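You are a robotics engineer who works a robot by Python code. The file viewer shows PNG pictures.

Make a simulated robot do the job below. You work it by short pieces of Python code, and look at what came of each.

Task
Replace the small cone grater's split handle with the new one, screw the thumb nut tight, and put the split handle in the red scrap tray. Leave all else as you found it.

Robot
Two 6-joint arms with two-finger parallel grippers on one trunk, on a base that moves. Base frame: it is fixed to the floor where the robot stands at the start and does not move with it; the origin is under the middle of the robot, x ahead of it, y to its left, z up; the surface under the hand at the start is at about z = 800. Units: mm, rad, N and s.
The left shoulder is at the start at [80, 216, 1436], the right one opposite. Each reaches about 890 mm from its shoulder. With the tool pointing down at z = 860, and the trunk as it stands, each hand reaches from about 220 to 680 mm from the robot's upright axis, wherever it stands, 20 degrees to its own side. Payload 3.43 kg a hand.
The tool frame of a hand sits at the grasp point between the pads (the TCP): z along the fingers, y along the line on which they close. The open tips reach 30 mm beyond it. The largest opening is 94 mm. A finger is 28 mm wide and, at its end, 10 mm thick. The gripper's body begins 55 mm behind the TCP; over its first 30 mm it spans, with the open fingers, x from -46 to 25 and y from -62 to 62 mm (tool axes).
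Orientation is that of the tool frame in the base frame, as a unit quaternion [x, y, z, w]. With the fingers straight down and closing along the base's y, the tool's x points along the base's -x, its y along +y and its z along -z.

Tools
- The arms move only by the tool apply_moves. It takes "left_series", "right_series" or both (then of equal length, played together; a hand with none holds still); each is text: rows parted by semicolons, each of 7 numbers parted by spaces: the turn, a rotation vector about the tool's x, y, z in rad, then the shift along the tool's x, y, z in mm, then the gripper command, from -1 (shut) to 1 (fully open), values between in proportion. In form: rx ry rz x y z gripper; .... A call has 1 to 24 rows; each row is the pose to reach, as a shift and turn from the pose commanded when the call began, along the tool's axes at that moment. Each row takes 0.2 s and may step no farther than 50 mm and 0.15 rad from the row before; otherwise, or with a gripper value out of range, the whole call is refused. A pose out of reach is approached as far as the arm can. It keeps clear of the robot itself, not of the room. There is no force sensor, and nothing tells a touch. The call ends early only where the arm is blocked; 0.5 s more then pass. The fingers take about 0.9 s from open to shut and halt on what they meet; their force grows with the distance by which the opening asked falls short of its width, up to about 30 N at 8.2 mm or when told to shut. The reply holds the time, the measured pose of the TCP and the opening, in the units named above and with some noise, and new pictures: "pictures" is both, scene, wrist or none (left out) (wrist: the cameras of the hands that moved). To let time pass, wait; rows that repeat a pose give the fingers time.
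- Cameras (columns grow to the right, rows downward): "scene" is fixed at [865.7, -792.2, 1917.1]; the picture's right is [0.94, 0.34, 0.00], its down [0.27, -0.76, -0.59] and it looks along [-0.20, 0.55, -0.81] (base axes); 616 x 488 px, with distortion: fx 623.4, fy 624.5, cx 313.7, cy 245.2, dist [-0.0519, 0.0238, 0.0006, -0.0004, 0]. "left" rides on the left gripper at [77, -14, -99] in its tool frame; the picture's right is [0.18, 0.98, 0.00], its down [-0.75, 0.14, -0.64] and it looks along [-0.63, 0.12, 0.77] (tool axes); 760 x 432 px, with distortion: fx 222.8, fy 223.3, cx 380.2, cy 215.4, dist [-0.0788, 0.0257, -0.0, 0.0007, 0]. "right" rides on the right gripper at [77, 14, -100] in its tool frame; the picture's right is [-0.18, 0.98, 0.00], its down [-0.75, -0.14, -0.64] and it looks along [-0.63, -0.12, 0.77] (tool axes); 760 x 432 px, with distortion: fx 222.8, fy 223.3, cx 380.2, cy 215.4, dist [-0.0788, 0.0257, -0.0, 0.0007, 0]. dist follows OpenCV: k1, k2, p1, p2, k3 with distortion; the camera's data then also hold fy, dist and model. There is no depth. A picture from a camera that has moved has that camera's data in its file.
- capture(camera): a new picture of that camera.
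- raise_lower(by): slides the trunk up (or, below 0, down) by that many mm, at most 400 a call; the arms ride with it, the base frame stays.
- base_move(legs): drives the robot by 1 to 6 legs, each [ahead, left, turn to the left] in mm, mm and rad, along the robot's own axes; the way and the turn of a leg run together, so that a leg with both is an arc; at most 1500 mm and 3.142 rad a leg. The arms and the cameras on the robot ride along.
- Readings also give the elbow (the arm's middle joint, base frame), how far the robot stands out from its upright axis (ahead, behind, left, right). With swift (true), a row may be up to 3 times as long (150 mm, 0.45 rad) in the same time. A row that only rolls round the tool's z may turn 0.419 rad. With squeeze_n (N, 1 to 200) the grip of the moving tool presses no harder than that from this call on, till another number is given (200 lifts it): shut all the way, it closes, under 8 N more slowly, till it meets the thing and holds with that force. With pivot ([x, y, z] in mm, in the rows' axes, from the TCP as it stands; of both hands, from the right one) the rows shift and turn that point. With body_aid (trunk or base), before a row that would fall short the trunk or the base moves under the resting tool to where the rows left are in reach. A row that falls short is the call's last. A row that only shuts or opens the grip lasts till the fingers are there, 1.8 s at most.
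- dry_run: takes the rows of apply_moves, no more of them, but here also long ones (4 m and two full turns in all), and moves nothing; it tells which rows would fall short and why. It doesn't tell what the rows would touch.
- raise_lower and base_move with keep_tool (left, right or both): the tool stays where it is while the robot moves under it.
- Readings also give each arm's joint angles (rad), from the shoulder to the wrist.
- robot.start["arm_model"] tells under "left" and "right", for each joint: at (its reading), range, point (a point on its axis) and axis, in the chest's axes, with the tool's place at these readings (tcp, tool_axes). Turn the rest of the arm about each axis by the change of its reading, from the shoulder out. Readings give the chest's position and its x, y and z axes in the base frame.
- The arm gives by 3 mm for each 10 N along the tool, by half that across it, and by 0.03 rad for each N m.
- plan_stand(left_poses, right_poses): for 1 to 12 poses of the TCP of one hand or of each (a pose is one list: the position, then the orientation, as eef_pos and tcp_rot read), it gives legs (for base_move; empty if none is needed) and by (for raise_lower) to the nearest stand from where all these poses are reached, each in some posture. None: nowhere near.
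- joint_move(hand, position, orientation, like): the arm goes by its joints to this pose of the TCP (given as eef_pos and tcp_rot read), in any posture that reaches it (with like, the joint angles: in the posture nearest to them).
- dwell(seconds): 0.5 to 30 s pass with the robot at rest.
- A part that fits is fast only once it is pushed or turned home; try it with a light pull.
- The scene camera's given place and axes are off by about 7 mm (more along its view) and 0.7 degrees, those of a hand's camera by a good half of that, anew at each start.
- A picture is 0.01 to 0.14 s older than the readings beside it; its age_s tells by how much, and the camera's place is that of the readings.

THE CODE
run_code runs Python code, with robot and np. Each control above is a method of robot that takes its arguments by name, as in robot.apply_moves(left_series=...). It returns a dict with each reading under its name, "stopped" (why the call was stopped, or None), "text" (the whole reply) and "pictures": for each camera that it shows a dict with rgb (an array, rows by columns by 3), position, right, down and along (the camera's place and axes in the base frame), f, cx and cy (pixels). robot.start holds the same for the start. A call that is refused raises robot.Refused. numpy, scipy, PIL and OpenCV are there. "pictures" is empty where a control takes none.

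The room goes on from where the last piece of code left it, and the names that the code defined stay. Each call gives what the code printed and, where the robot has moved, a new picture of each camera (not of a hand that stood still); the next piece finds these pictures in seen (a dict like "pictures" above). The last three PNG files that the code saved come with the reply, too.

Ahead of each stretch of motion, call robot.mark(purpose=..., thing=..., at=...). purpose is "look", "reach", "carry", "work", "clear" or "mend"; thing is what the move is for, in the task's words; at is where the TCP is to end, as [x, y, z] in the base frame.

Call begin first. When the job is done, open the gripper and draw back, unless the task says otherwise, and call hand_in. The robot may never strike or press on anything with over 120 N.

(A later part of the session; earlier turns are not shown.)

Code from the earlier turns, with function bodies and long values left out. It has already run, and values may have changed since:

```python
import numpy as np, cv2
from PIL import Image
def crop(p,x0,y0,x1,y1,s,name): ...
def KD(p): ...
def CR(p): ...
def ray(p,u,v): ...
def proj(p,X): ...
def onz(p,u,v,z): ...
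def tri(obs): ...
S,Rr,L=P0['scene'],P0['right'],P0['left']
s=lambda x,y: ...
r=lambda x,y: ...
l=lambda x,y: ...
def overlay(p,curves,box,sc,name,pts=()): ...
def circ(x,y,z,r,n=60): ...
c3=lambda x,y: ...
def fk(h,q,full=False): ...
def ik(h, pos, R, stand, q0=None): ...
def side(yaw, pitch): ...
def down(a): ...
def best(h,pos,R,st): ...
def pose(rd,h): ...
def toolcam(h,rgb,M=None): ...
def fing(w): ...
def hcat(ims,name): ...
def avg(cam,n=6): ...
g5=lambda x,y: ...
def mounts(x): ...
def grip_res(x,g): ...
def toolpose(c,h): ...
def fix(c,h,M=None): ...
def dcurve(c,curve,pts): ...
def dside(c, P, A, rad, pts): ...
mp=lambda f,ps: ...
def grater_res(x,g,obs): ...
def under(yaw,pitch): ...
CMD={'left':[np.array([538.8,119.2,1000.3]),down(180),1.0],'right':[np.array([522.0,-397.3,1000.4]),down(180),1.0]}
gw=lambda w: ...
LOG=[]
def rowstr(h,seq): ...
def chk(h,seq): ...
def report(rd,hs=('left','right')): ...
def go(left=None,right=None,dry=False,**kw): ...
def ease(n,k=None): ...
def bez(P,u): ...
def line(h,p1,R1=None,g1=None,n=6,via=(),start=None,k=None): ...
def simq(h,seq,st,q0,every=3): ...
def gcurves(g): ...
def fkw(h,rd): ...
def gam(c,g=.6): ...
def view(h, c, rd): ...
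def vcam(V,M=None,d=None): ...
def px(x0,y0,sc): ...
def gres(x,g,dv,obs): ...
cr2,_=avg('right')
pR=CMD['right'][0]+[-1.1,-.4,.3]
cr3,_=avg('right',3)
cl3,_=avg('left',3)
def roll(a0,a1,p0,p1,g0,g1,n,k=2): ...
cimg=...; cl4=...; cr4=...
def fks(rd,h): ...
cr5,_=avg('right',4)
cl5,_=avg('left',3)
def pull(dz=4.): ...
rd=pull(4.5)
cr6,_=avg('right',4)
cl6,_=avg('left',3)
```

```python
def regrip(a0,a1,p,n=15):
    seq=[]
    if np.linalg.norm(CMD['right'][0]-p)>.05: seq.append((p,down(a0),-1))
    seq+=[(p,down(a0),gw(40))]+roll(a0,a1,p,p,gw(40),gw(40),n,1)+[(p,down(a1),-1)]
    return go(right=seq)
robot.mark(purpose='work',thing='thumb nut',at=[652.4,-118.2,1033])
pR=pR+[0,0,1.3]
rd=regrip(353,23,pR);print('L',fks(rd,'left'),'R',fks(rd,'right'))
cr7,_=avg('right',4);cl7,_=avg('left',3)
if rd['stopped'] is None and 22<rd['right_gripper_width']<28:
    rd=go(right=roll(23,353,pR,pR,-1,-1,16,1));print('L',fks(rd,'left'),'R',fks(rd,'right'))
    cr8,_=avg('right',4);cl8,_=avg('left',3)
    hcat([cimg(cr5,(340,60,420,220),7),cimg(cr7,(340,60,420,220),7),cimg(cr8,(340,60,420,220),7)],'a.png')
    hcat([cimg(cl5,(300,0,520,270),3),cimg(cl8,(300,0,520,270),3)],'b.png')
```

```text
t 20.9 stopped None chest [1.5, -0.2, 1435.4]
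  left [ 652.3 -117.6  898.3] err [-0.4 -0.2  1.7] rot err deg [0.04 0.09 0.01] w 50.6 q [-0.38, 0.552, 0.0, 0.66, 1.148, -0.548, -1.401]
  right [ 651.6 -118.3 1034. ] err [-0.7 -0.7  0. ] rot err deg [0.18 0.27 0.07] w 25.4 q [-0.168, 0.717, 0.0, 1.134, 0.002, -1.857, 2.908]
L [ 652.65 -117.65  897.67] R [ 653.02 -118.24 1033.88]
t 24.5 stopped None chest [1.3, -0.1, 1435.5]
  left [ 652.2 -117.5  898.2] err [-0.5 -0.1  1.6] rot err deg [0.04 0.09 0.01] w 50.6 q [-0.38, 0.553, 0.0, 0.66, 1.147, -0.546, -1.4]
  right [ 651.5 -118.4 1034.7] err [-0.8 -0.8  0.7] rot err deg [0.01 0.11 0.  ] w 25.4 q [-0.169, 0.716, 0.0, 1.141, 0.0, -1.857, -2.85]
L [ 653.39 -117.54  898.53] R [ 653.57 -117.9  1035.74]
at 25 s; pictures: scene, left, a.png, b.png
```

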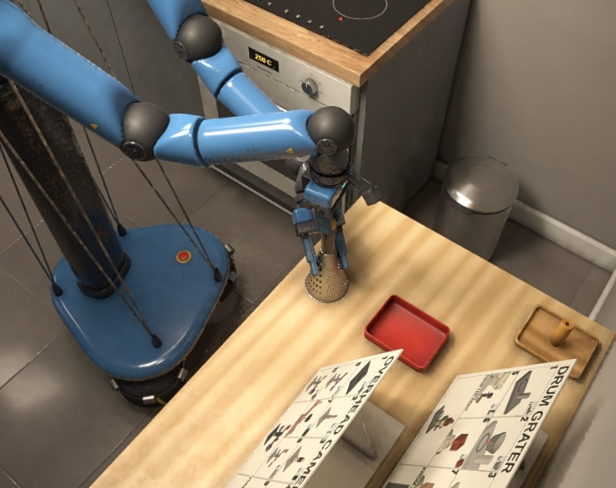

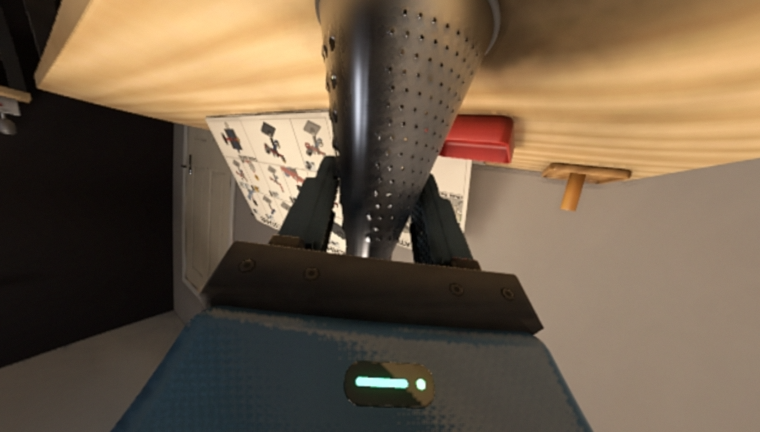

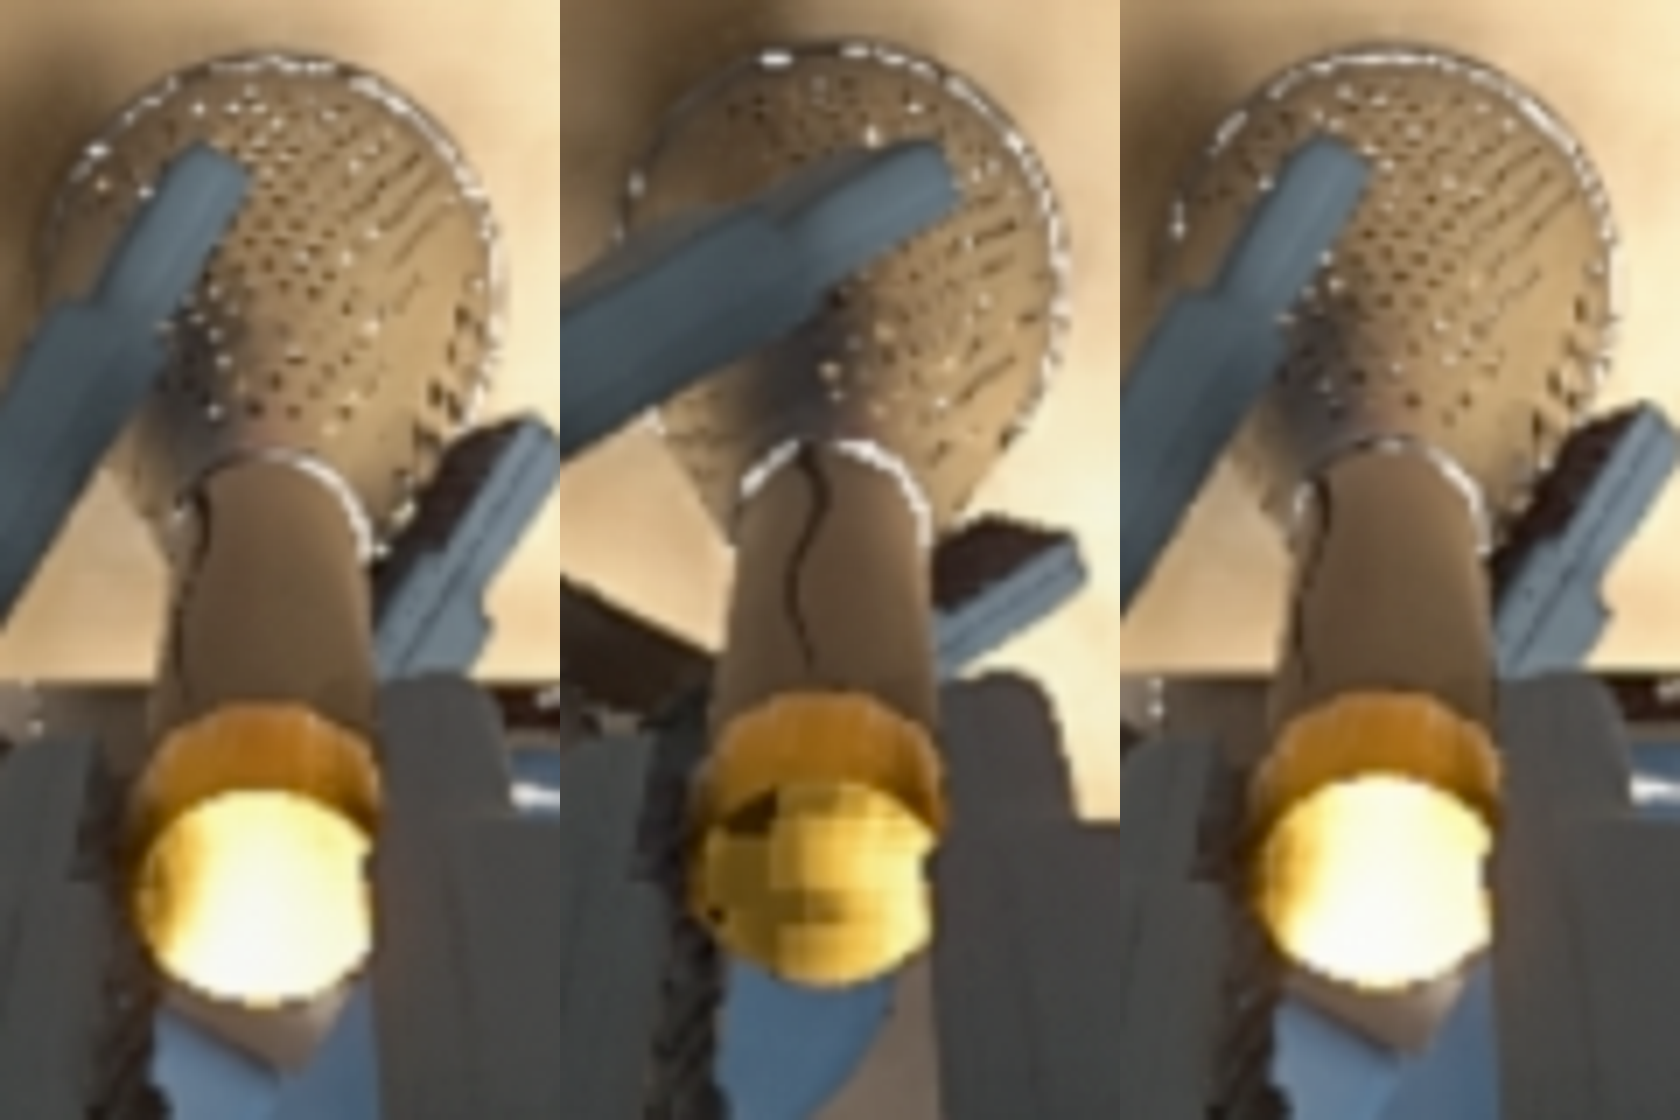

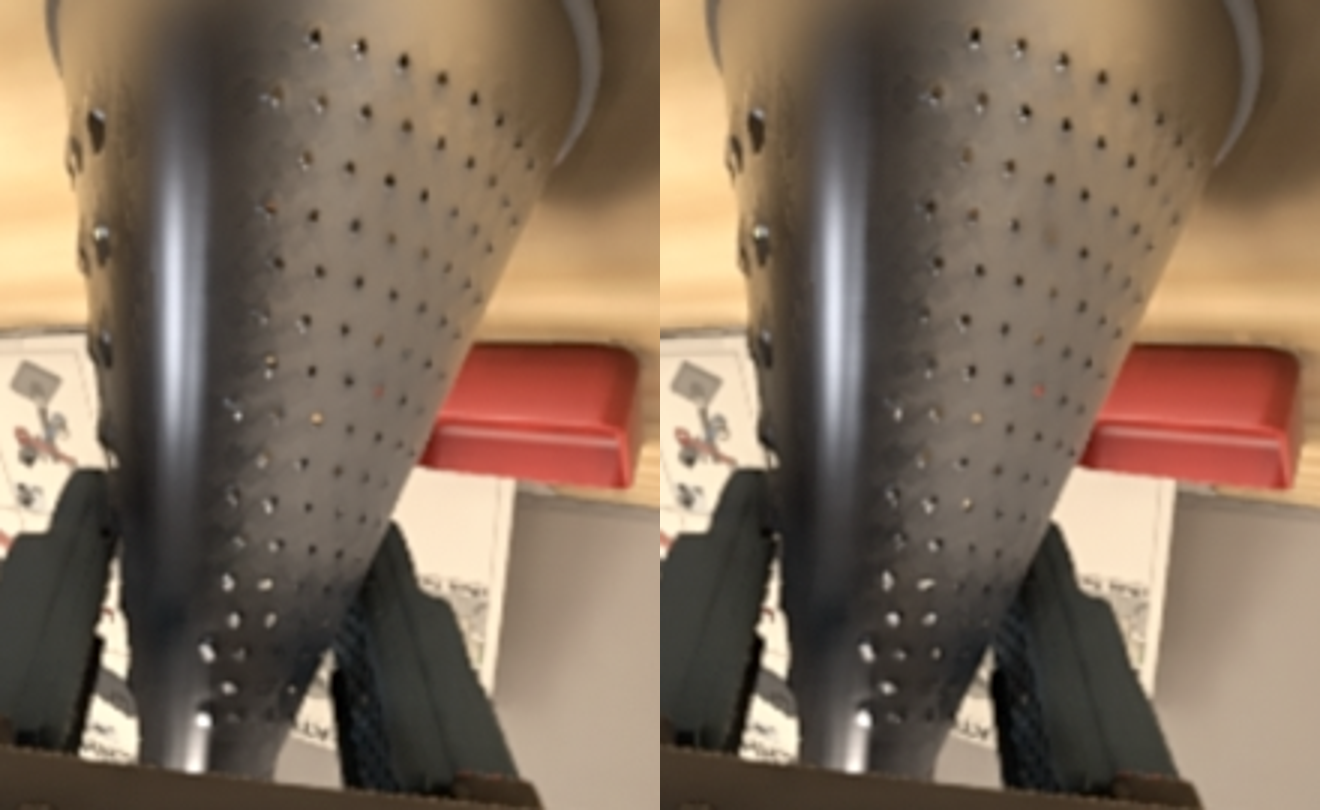

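```python
rd=pull(4.5)
cr9,_=avg('right',4);cl9,_=avg('left',3)
hcat([cimg(cr8,(340,60,420,220),7),cimg(cr9,(340,60,420,220),7)],'a.png')
hcat([cimg(cl8,(300,0,520,270),3),cimg(cl9,(300,0,520,270),3)],'b.png')
def shift(c1,c2,box):
    x0,y0,x1,y1=box
    a=cv2.cvtColor(c1['rgb'],cv2.COLOR_RGB2GRAY).astype(np.float32);b=cv2.cvtColor(c2['rgb'],cv2.COLOR_RGB2GRAY).astype(np.float32)
    W=np.array([[1,0,x0],[0,1,y0]],np.float32)
    cc,W=cv2.findTransformECC(a[y0:y1,x0:x1],b,W,cv2.MOTION_TRANSLATION,(3,100,1e-5),None,3)
    return W[:,2]-[x0,y0],round(cc,3)
print('tray in left cam: pull 1',shift(cl5,cl6,(460,105,530,175)),'pull 2',shift(cl8,cl9,(460,105,530,175)))
```

```text
t 25.2 stopped None chest [1.6, -0.2, 1435.4]
  left [ 653.7 -117.4  899.7] err [ 1.  -0.   3.1] rot err deg [-0.19 -0.14 -0.08] w 50.6 q [-0.379, 0.55, 0.0, 0.668, 1.145, -0.55, -1.398]
  right [ 652.8 -117.6 1036.8] err [ 0.5  0.  -1.7] rot err deg [-0.12 -0.11  0.  ] w 25.4 q [-0.171, 0.714, 0.0, 1.15, -0.003, -1.861, -2.848]
L [ 653.47 -117.46  899.42] R [ 653.39 -117.44 1037.11]
tray in left cam: pull 1 (array([ 0.96, -3.16]), 0.993) pull 2 (array([ 0.54, -2.41]), 0.994)
at 25 s; pictures: scene, a.png, b.png
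```

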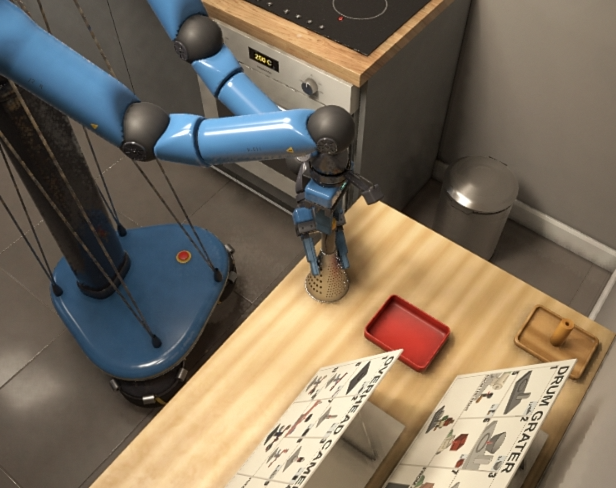

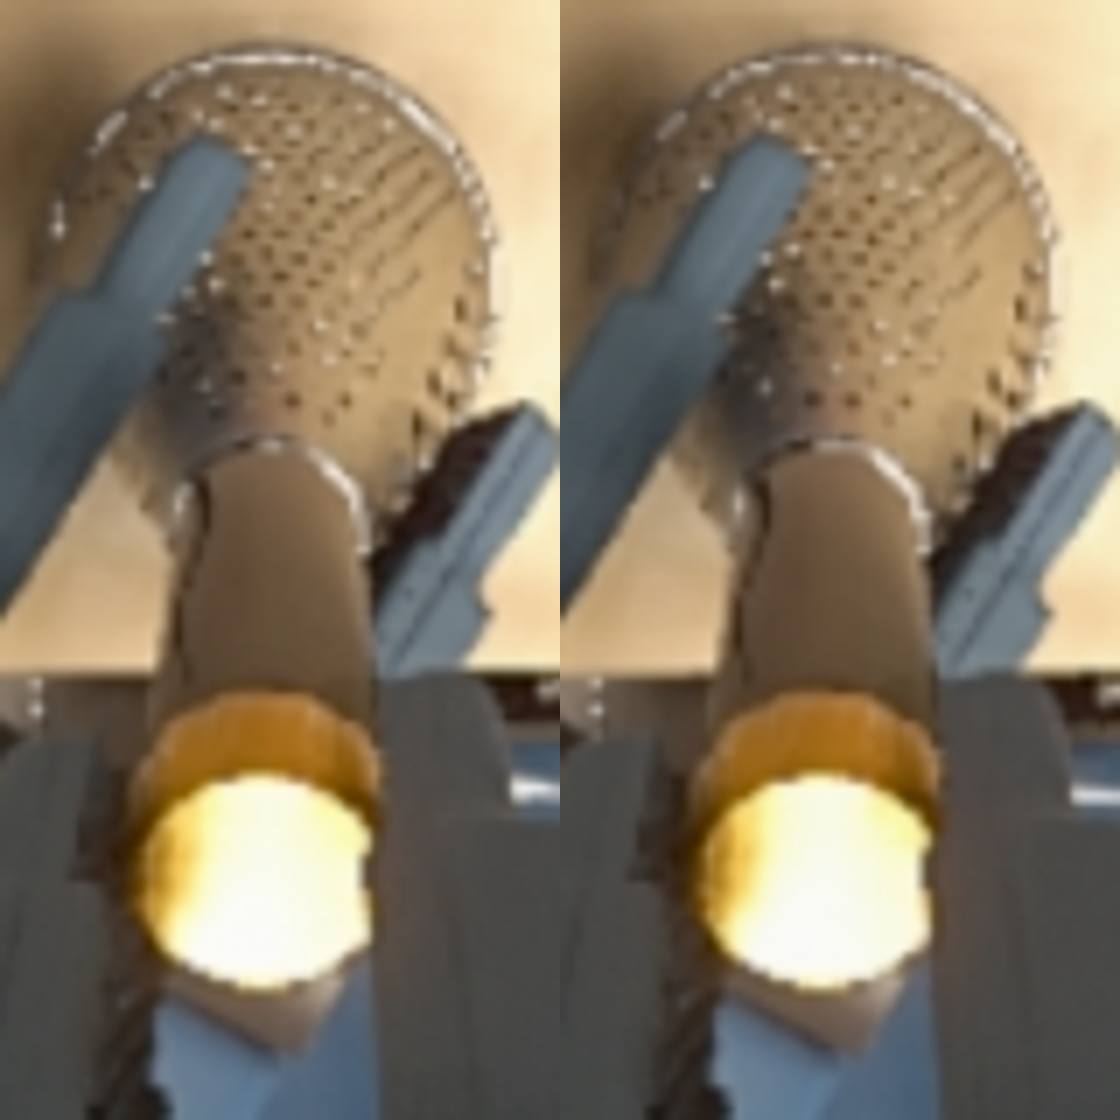

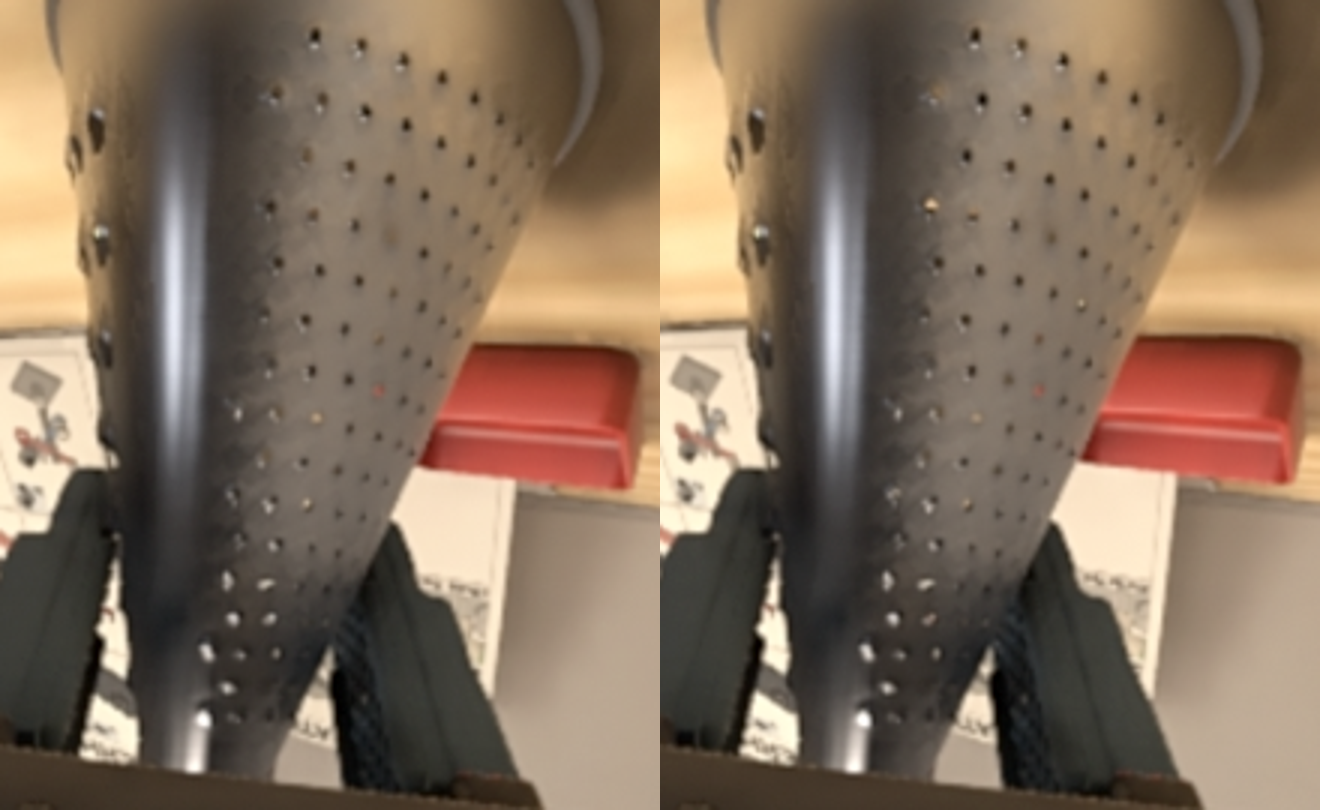

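```python
pR=pR+[0,0,0.2]
rd=regrip(353,23,pR);print('L',fks(rd,'left'),'R',fks(rd,'right'))
cr10,_=avg('right',4);cl10,_=avg('left',3)
if rd['stopped'] is None and 22<rd['right_gripper_width']<28:
    rd=go(right=roll(23,353,pR,pR,-1,-1,16,1)+[(pR+[0,0,2.5],down(353),-1),(pR+[0,0,5],down(353),-1)]);print('L',fks(rd,'left'),'R',fks(rd,'right'))
    cr11,_=avg('right',4);cl11,_=avg('left',3)
    hcat([cimg(cr9,(340,60,420,220),7),cimg(cr10,(340,60,420,220),7),cimg(cr11,(340,60,420,220),7)],'a.png')
    print('tray',shift(cl10,cl11,(460,105,530,175)))
```

```text
t 29.9 stopped None chest [1.4, -0.2, 1435.5]
  left [ 652.9 -118.6  897.5] err [ 0.2 -1.2  0.9] rot err deg [-0.17  0.02  0.03] w 50.6 q [-0.379, 0.552, 0.0, 0.66, 1.152, -0.548, -1.405]
  right [ 652.9 -118.3 1033.5] err [ 0.6 -0.7 -0.7] rot err deg [ 0.    0.   -0.27] w 25.7 q [-0.169, 0.712, 0.0, 1.147, -0.002, -1.859, 2.913]
L [ 652.99 -117.29  898.2 ] R [ 652.56 -118.52 1035.24]
t 34.0 stopped None chest [1.4, -0.2, 1435.4]
  left [ 652.7 -117.8  899.3] err [ 0.  -0.4  2.7] rot err deg [-0.12 -0.   -0.06] w 50.2 q [-0.379, 0.552, 0.0, 0.667, 1.145, -0.55, -1.398]
  right [ 653.7 -117.8 1036.4] err [ 1.4 -0.2 -2.8] rot err deg [-0.01 -0.11  0.12] w 25.4 q [-0.169, 0.712, 0.0, 1.154, -0.002, -1.862, -2.854]
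L [ 654.14 -117.76  900.43] R [ 653.03 -118.46 1037.34]
tray (array([ 0.43, -1.45]), 0.994)
at 34 s; pictures: scene, a.png
```

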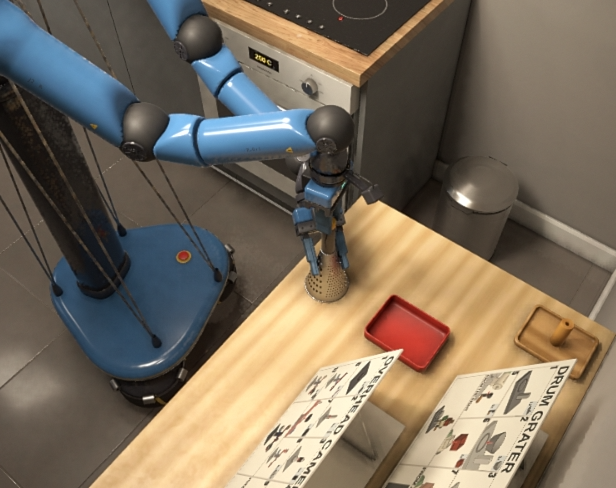

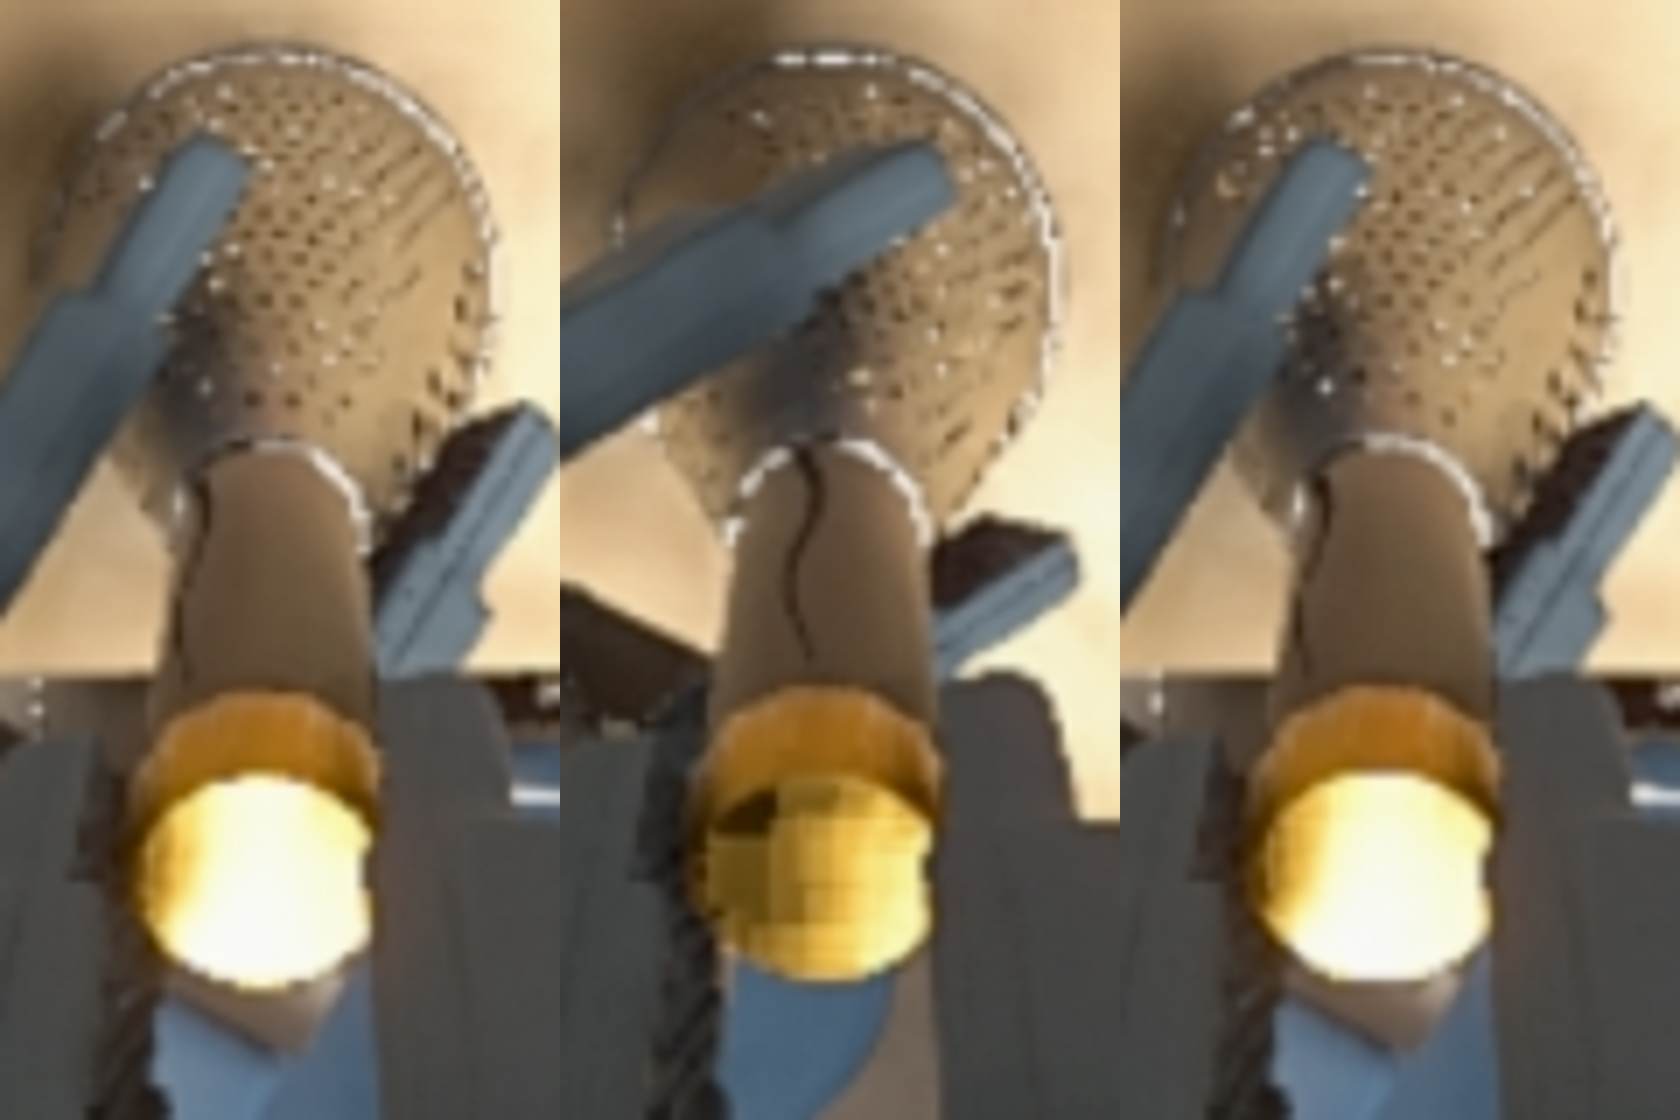

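```python
def sh2(c1,c2,box,mode=None):
    try: return shift(c1,c2,box)
    except Exception as e: return None
print('ANG 23: start of stroke 2 -> start of stroke 3')
for nm,b in dict(finger=(345,85,395,112),crack=(368,128,382,150),crackend=(368,143,386,157),nut=(366,156,390,168),tableedge=(420,165,470,200),tray=(430,5,500,50)).items(): print(nm,sh2(cr7,cr10,b))
for a,b,n in((cr5,cr8,'5-8'),(cr8,cr11,'8-11'),(cr6,cr9,'6-9'),(cr9,cr11,'9-11')):
    print(n,[(nm,sh2(a,b,bx)[0]) for nm,bx in dict(finger=(345,78,378,112),finger2=(398,118,420,150),collar=(364,118,394,135),nut=(366,156,390,168)).items()])
hcat([cimg(c,(355,115,405,210),7,.7) for c in(cr2,cr3,cr7,cr10)],'a.png')
hcat([cimg(c,(355,115,405,210),7,.7) for c in(cr5,cr6,cr8,cr9,cr11)],'b.png')
sc,_=avg('scene',8);hcat([cimg(S,(305,200,355,270),10),cimg(sc,(305,200,355,270),10)],'c.png')
```

```text
ANG 23: start of stroke 2 -> start of stroke 3
finger (array([ 0.32, -0.24]), 0.965)
crack (array([-0.25,  0.09]), 0.97)
crackend (array([0.18, 0.13]), 0.977)
nut (array([-0.1 , -0.48]), 0.993)
tableedge (array([0.01, 0.15]), 0.999)
tray (array([-1.61,  0.47]), 0.999)
5-8 [('finger', array([ 0.53, -1.48])), ('finger2', array([-0.48, -1.38])), ('collar', array([ 0.02, -1.79])), ('nut', array([-0.15, -1.63]))]
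8-11 [('finger', array([0.15, 0.04])), ('finger2', array([-0.23,  0.32])), ('collar', array([-0.15, -0.39])), ('nut', array([-0.29, -0.59]))]
6-9 [('finger', array([ 0.43, -1.  ])), ('finger2', array([-0.47, -1.11])), ('collar', array([-0.1 , -1.34])), ('nut', array([-0.32, -1.6 ]))]
9-11 [('finger', array([0.14, 0.3 ])), ('finger2', array([-0.28,  0.38])), ('collar', array([-0.19, -0.41])), ('nut', array([-0.06, -0.58]))]
at 34 s; pictures: a.png, b.png, c.png
```

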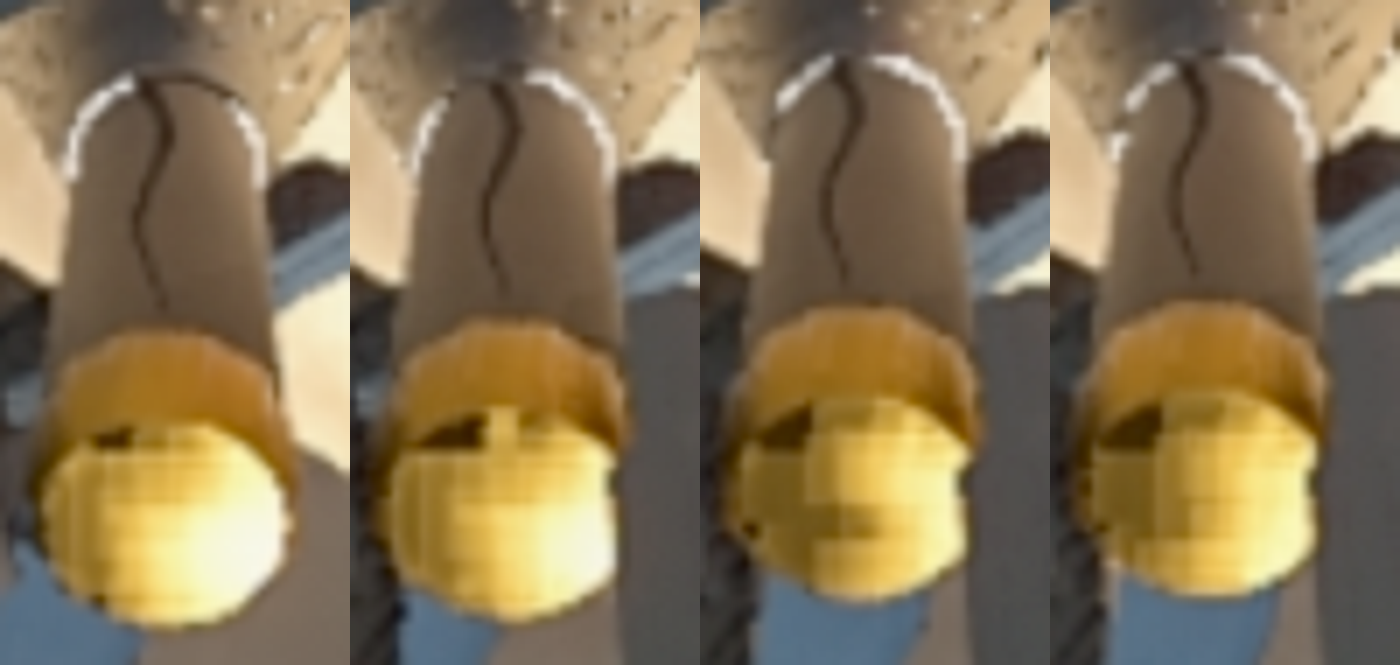

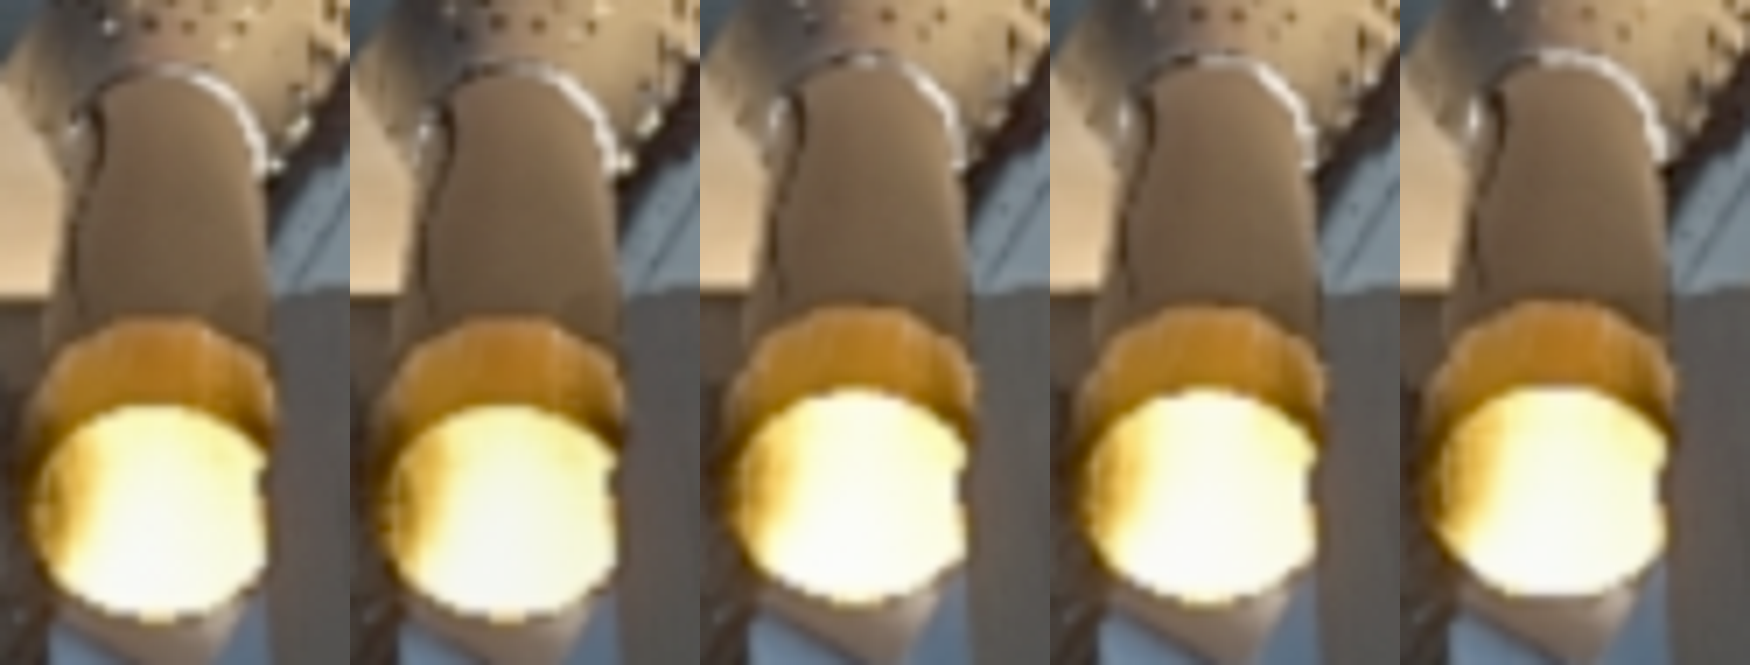

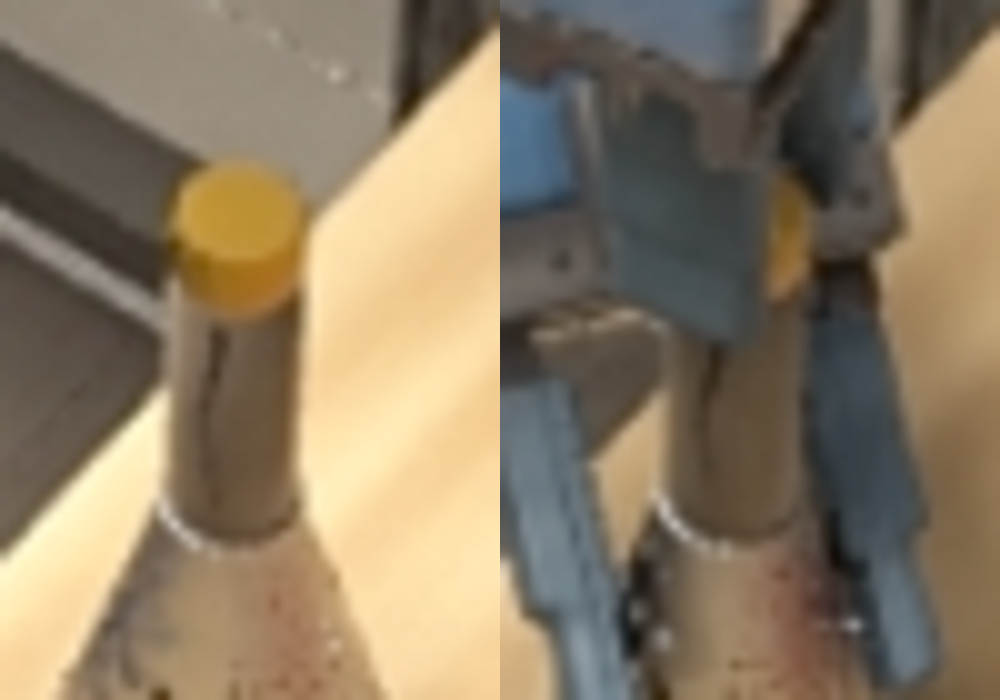

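```python
pR=pR+[0,0,0.3]
rd=go(right=[(pR,down(353),-1),(pR,down(353),gw(40))]+roll(353,107,pR,pR,gw(40),gw(40),12,1))
print('L',fks(rd,'left'),'R',fks(rd,'right'))
sc,_=avg('scene',8);cr12,_=avg('right',4)
hcat([cimg(S,(305,200,355,270),12),cimg(sc,(305,200,355,270),12)],'c.png')
hcat([cimg(cr12,(340,60,420,220),7)],'a.png')
for nm,b in dict(nut=(321,215,337,233),crack=(321,233,335,250),collar=(318,246,338,260),rim=(302,285,352,306),tray=(360,290,455,345)).items(): print(nm,sh2(S,sc,b))
```

```text
t 37.6 stopped None chest [1.4, -0.2, 1435.4]
  left [ 651.8 -117.5  896.7] err [-0.9 -0.1  0.1] rot err deg [-0.12 -0.   -0.06] w 50.2 q [-0.38, 0.552, 0.0, 0.661, 1.148, -0.548, -1.403]
  right [ 653.4 -116.6 1034.9] err [1.1 1.  0.4] rot err deg [-0.09  0.07  0.09] w 40.4 q [-0.173, 0.717, 0.0, 1.136, -0.003, -1.859, 1.445]
L [ 652.78 -117.74  898.1 ] R [ 652.4  -116.45 1034.51]
nut (array([-2.28,  0.83]), 0.462)
crack (array([-0.81,  2.84]), 0.886)
collar None
rim (array([-0.35,  0.41]), 0.981)
tray (array([0.08, 0.06]), 0.991)
at 38 s; pictures: scene, right, c.png, a.png
```

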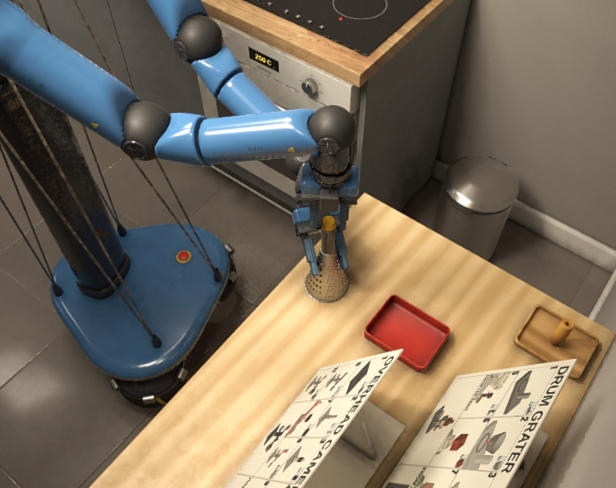

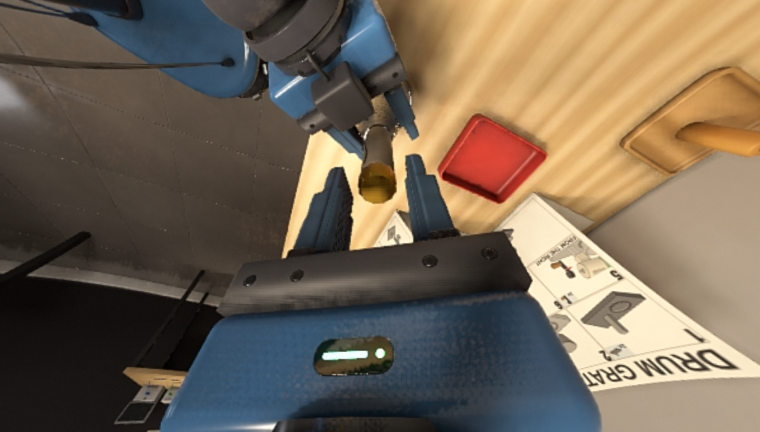

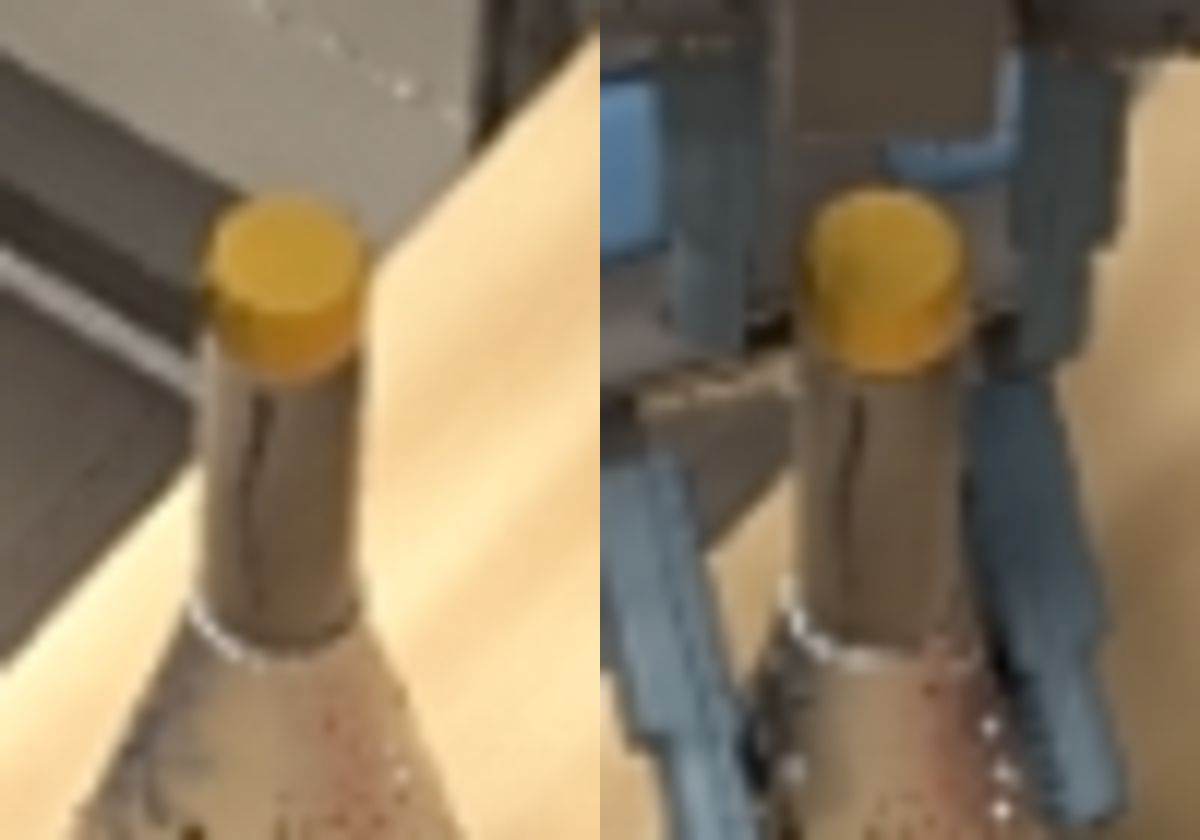

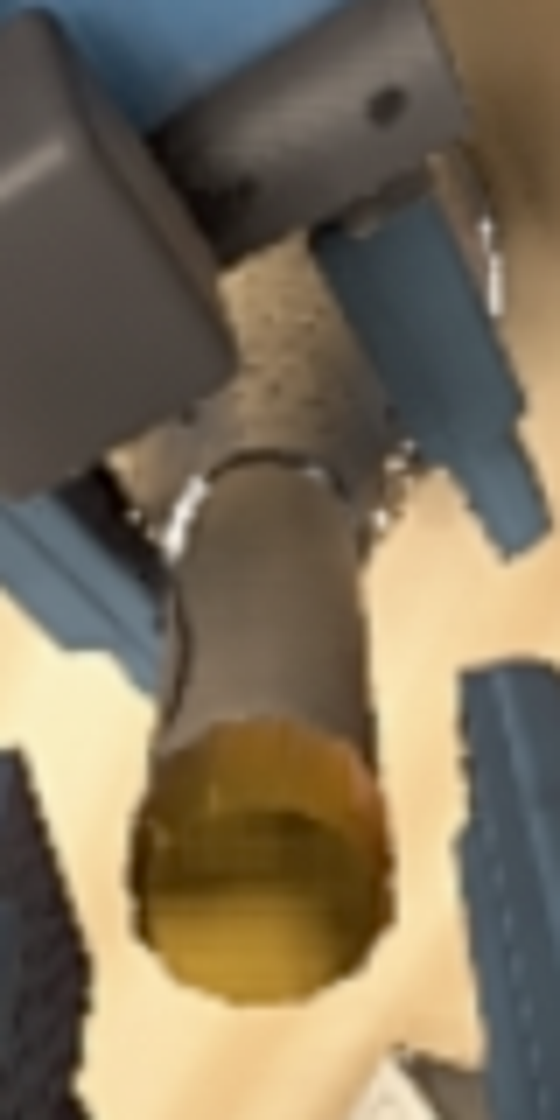

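```python
pR=pR+[0,0,0.6]
def stroke(first):
    global cl_a,cr_b,cl_b
    rd=go(right=first);print('L',fks(rd,'left'),'R',fks(rd,'right'))
    cl_a,_=avg('left',3);cr_a,_=avg('right',3)
    if rd['stopped'] is None and 22<rd['right_gripper_width']<28:
        rd=go(right=roll(23,353,pR,pR,-1,-1,16,1)+[(pR+[0,0,3],down(353),-1),(pR+[0,0,6],down(353),-1)]);print('L',fks(rd,'left'),'R',fks(rd,'right'))
        cr_b,_=avg('right',4);cl_b,_=avg('left',3)
        hcat([cimg(cr11,(340,60,420,220),6),cimg(cr_a,(340,60,420,220),6),cimg(cr_b,(340,60,420,220),6)],'a.png')
        print('tray',shift(cl_a,cl_b,(460,105,530,175)))
    return rd
rd=stroke(roll(107,23,CMD['right'][0],CMD['right'][0],gw(40),gw(40),4,1)+[(pR,down(23),gw(39.9)),(pR,down(23),-1)])
```

```text
Traceback (most recent call last):
  File "code23", line 13, in <module>
    rd=stroke(roll(107,23,CMD['right'][0],CMD['right'][0],gw(40),gw(40),4,1)+[(pR,down(23),gw(39.9)),(pR,down(23),-1)])
  File "code23", line 5, in stroke
    rd=go(right=first);print('L',fks(rd,'left'),'R',fks(rd,'right'))
  File "code9", line 38, in go
    rd=robot.apply_moves(**a,**kw)
Refused: row 2 steps farther than a row can; nothing moved
at 38 s; pictures: scene
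```

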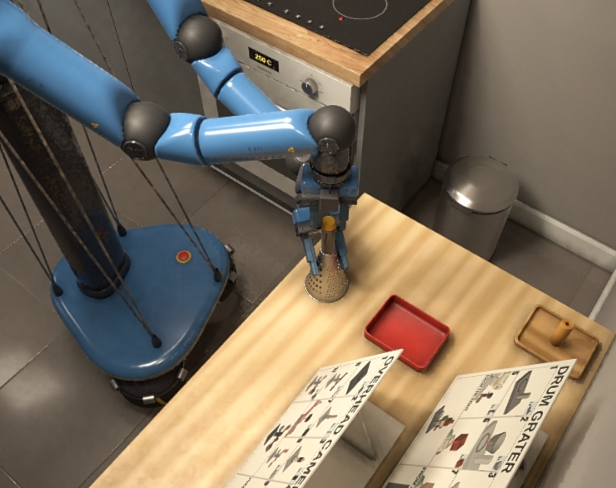

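```python
pR=CMD['right'][0].copy()
rd=stroke(roll(107,23,pR,pR,gw(40),gw(40),5,1)+[(pR,down(23),-1)])
```

```text
t 39.7 stopped None chest [1.5, -0.2, 1435.4]
  left [ 651.8 -117.4  896.6] err [-0.9 -0.   0. ] rot err deg [ 0.01  0.04 -0.04] w 50.2 q [-0.38, 0.552, 0.0, 0.661, 1.148, -0.548, -1.401]
  right [ 652.8 -118.6 1034. ] err [ 0.5 -1.  -0.5] rot err deg [-0.05  0.22 -0.16] w 25.8 q [-0.168, 0.717, 0.0, 1.134, 0.0, -1.855, 2.911]
L [ 652.88 -117.74  898.1 ] R [ 653.49 -118.56 1033.88]
t 43.6 stopped None chest [1.2, -0.2, 1434.3]
  left [ 653.9 -118.3  900. ] err [ 1.2 -0.9  3.4] rot err deg [-0.04 -0.4  -0.09] w 50.2 q [-0.38, 0.548, 0.0, 0.674, 1.145, -0.548, -1.4]
  right [ 651.8 -117.8 1036. ] err [-0.5 -0.2 -4.5] rot err deg [-0.26 -0.44  0.  ] w 25.6 q [-0.173, 0.709, 0.0, 1.162, -0.007, -1.864, -2.848]
L [ 653.41 -117.92  899.61] R [ 652.06 -117.17 1036.82]
tray (array([ 0.79, -3.3 ]), 0.993)
at 44 s; pictures: scene, right, a.png
```

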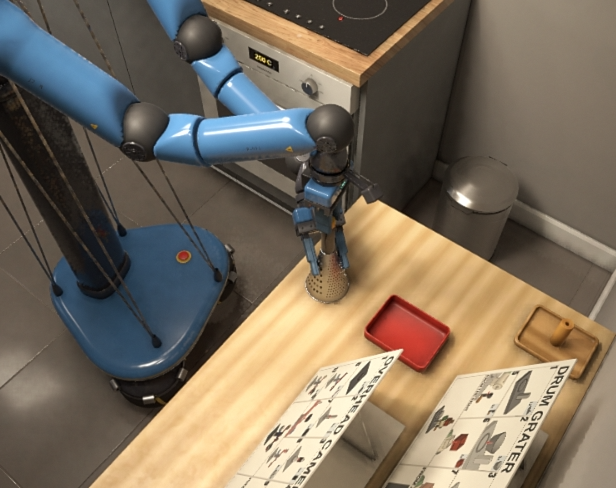

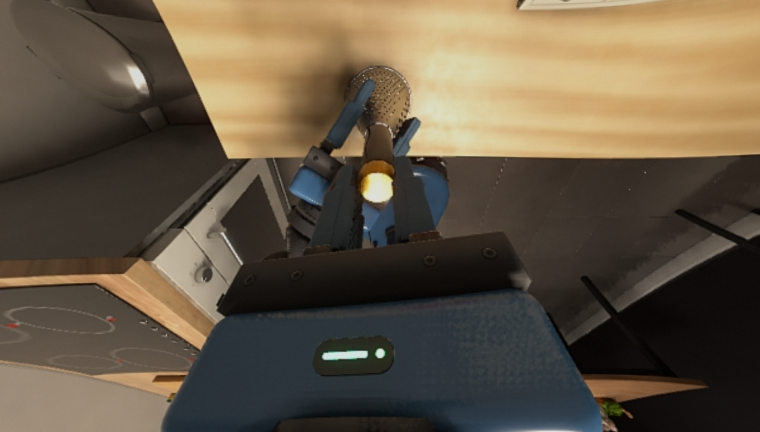

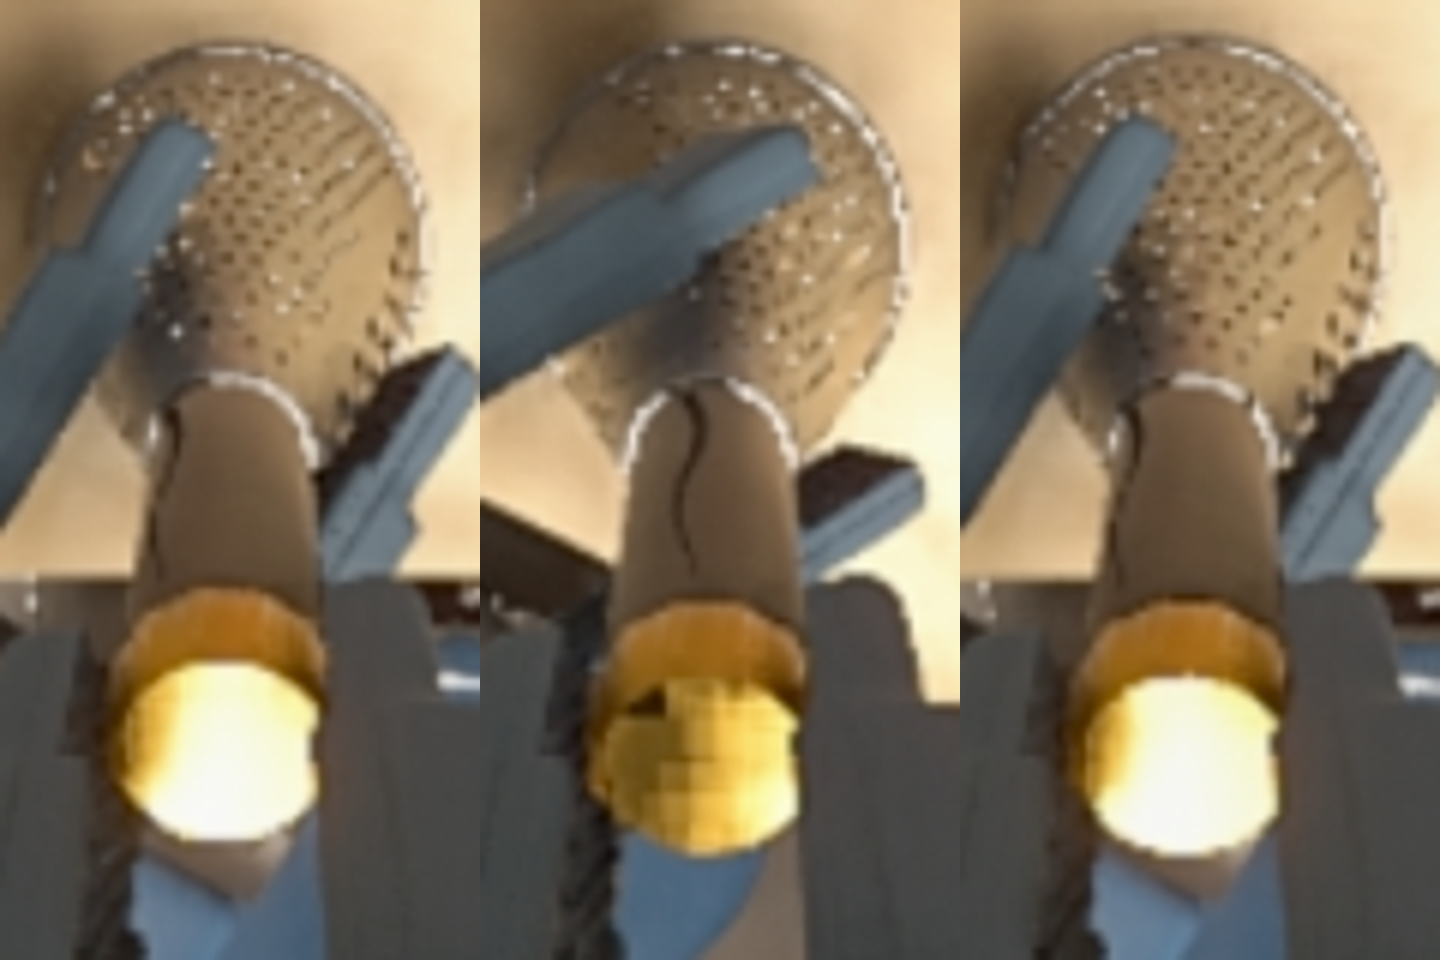

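```python
pR=pR+[0,0,2.0]
ST=[]
def stroke2():
    rd=regrip(353,23,pR);print('L',fks(rd,'left'),'R',fks(rd,'right'))
    la,_=avg('left',3);ra,_=avg('right',3)
    if rd['stopped'] is None and 22<rd['right_gripper_width']<28:
        pu=pR+[0,0,5]
        rd=go(right=[(pu,down(23),-1)]+roll(23,353,pu,pu,-1,-1,16,1));print('L',fks(rd,'left'),'R',fks(rd,'right'))
        rb,_=avg('right',4);lb,_=avg('left',3);ST.append((la,ra,lb,rb,rd))
        hcat([cimg(cr_b,(340,60,420,220),6),cimg(ra,(340,60,420,220),6),cimg(rb,(340,60,420,220),6)],'a.png')
        print('tray',shift(la,lb,(460,105,530,175)))
    return rd
rd=stroke2()
```

```text
t 48.5 stopped None chest [-0.5, 0.1, 1435.7]
  left [ 653.6 -116.9  898.1] err [0.9 0.5 1.5] rot err deg [ 0.01  0.04 -0.04] w 50.2 q [-0.379, 0.552, 0.0, 0.663, 1.145, -0.548, -1.398]
  right [ 652.3 -118.  1037. ] err [-0.  -0.4  0.5] rot err deg [-0.05  0.22 -0.04] w 25.8 q [-0.169, 0.714, 0.0, 1.147, 0.0, -1.866, 2.909]
L [ 651.73 -116.95  899.13] R [ 650.01 -117.98 1036.67]
t 52.3 stopped None chest [-0.3, 0.1, 1435.7]
  left [ 653.6 -117.   898. ] err [0.9 0.4 1.4] rot err deg [-0.12 -0.   -0.06] w 50.1 q [-0.38, 0.552, 0.0, 0.661, 1.147, -0.548, -1.4]
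  right [ 651.4 -117.8 1042.4] err [-0.9 -0.2  0.9] rot err deg [ 0.11 -0.01  0.  ] w 25.6 q [-0.169, 0.716, 0.0, 1.162, 0.002, -1.878, -2.85]
L [ 651.11 -117.44  898.38] R [ 650.68 -117.52 1042.48]
tray (array([0.17, 0.13]), 0.999)
at 52 s; pictures: scene, right, a.png
```

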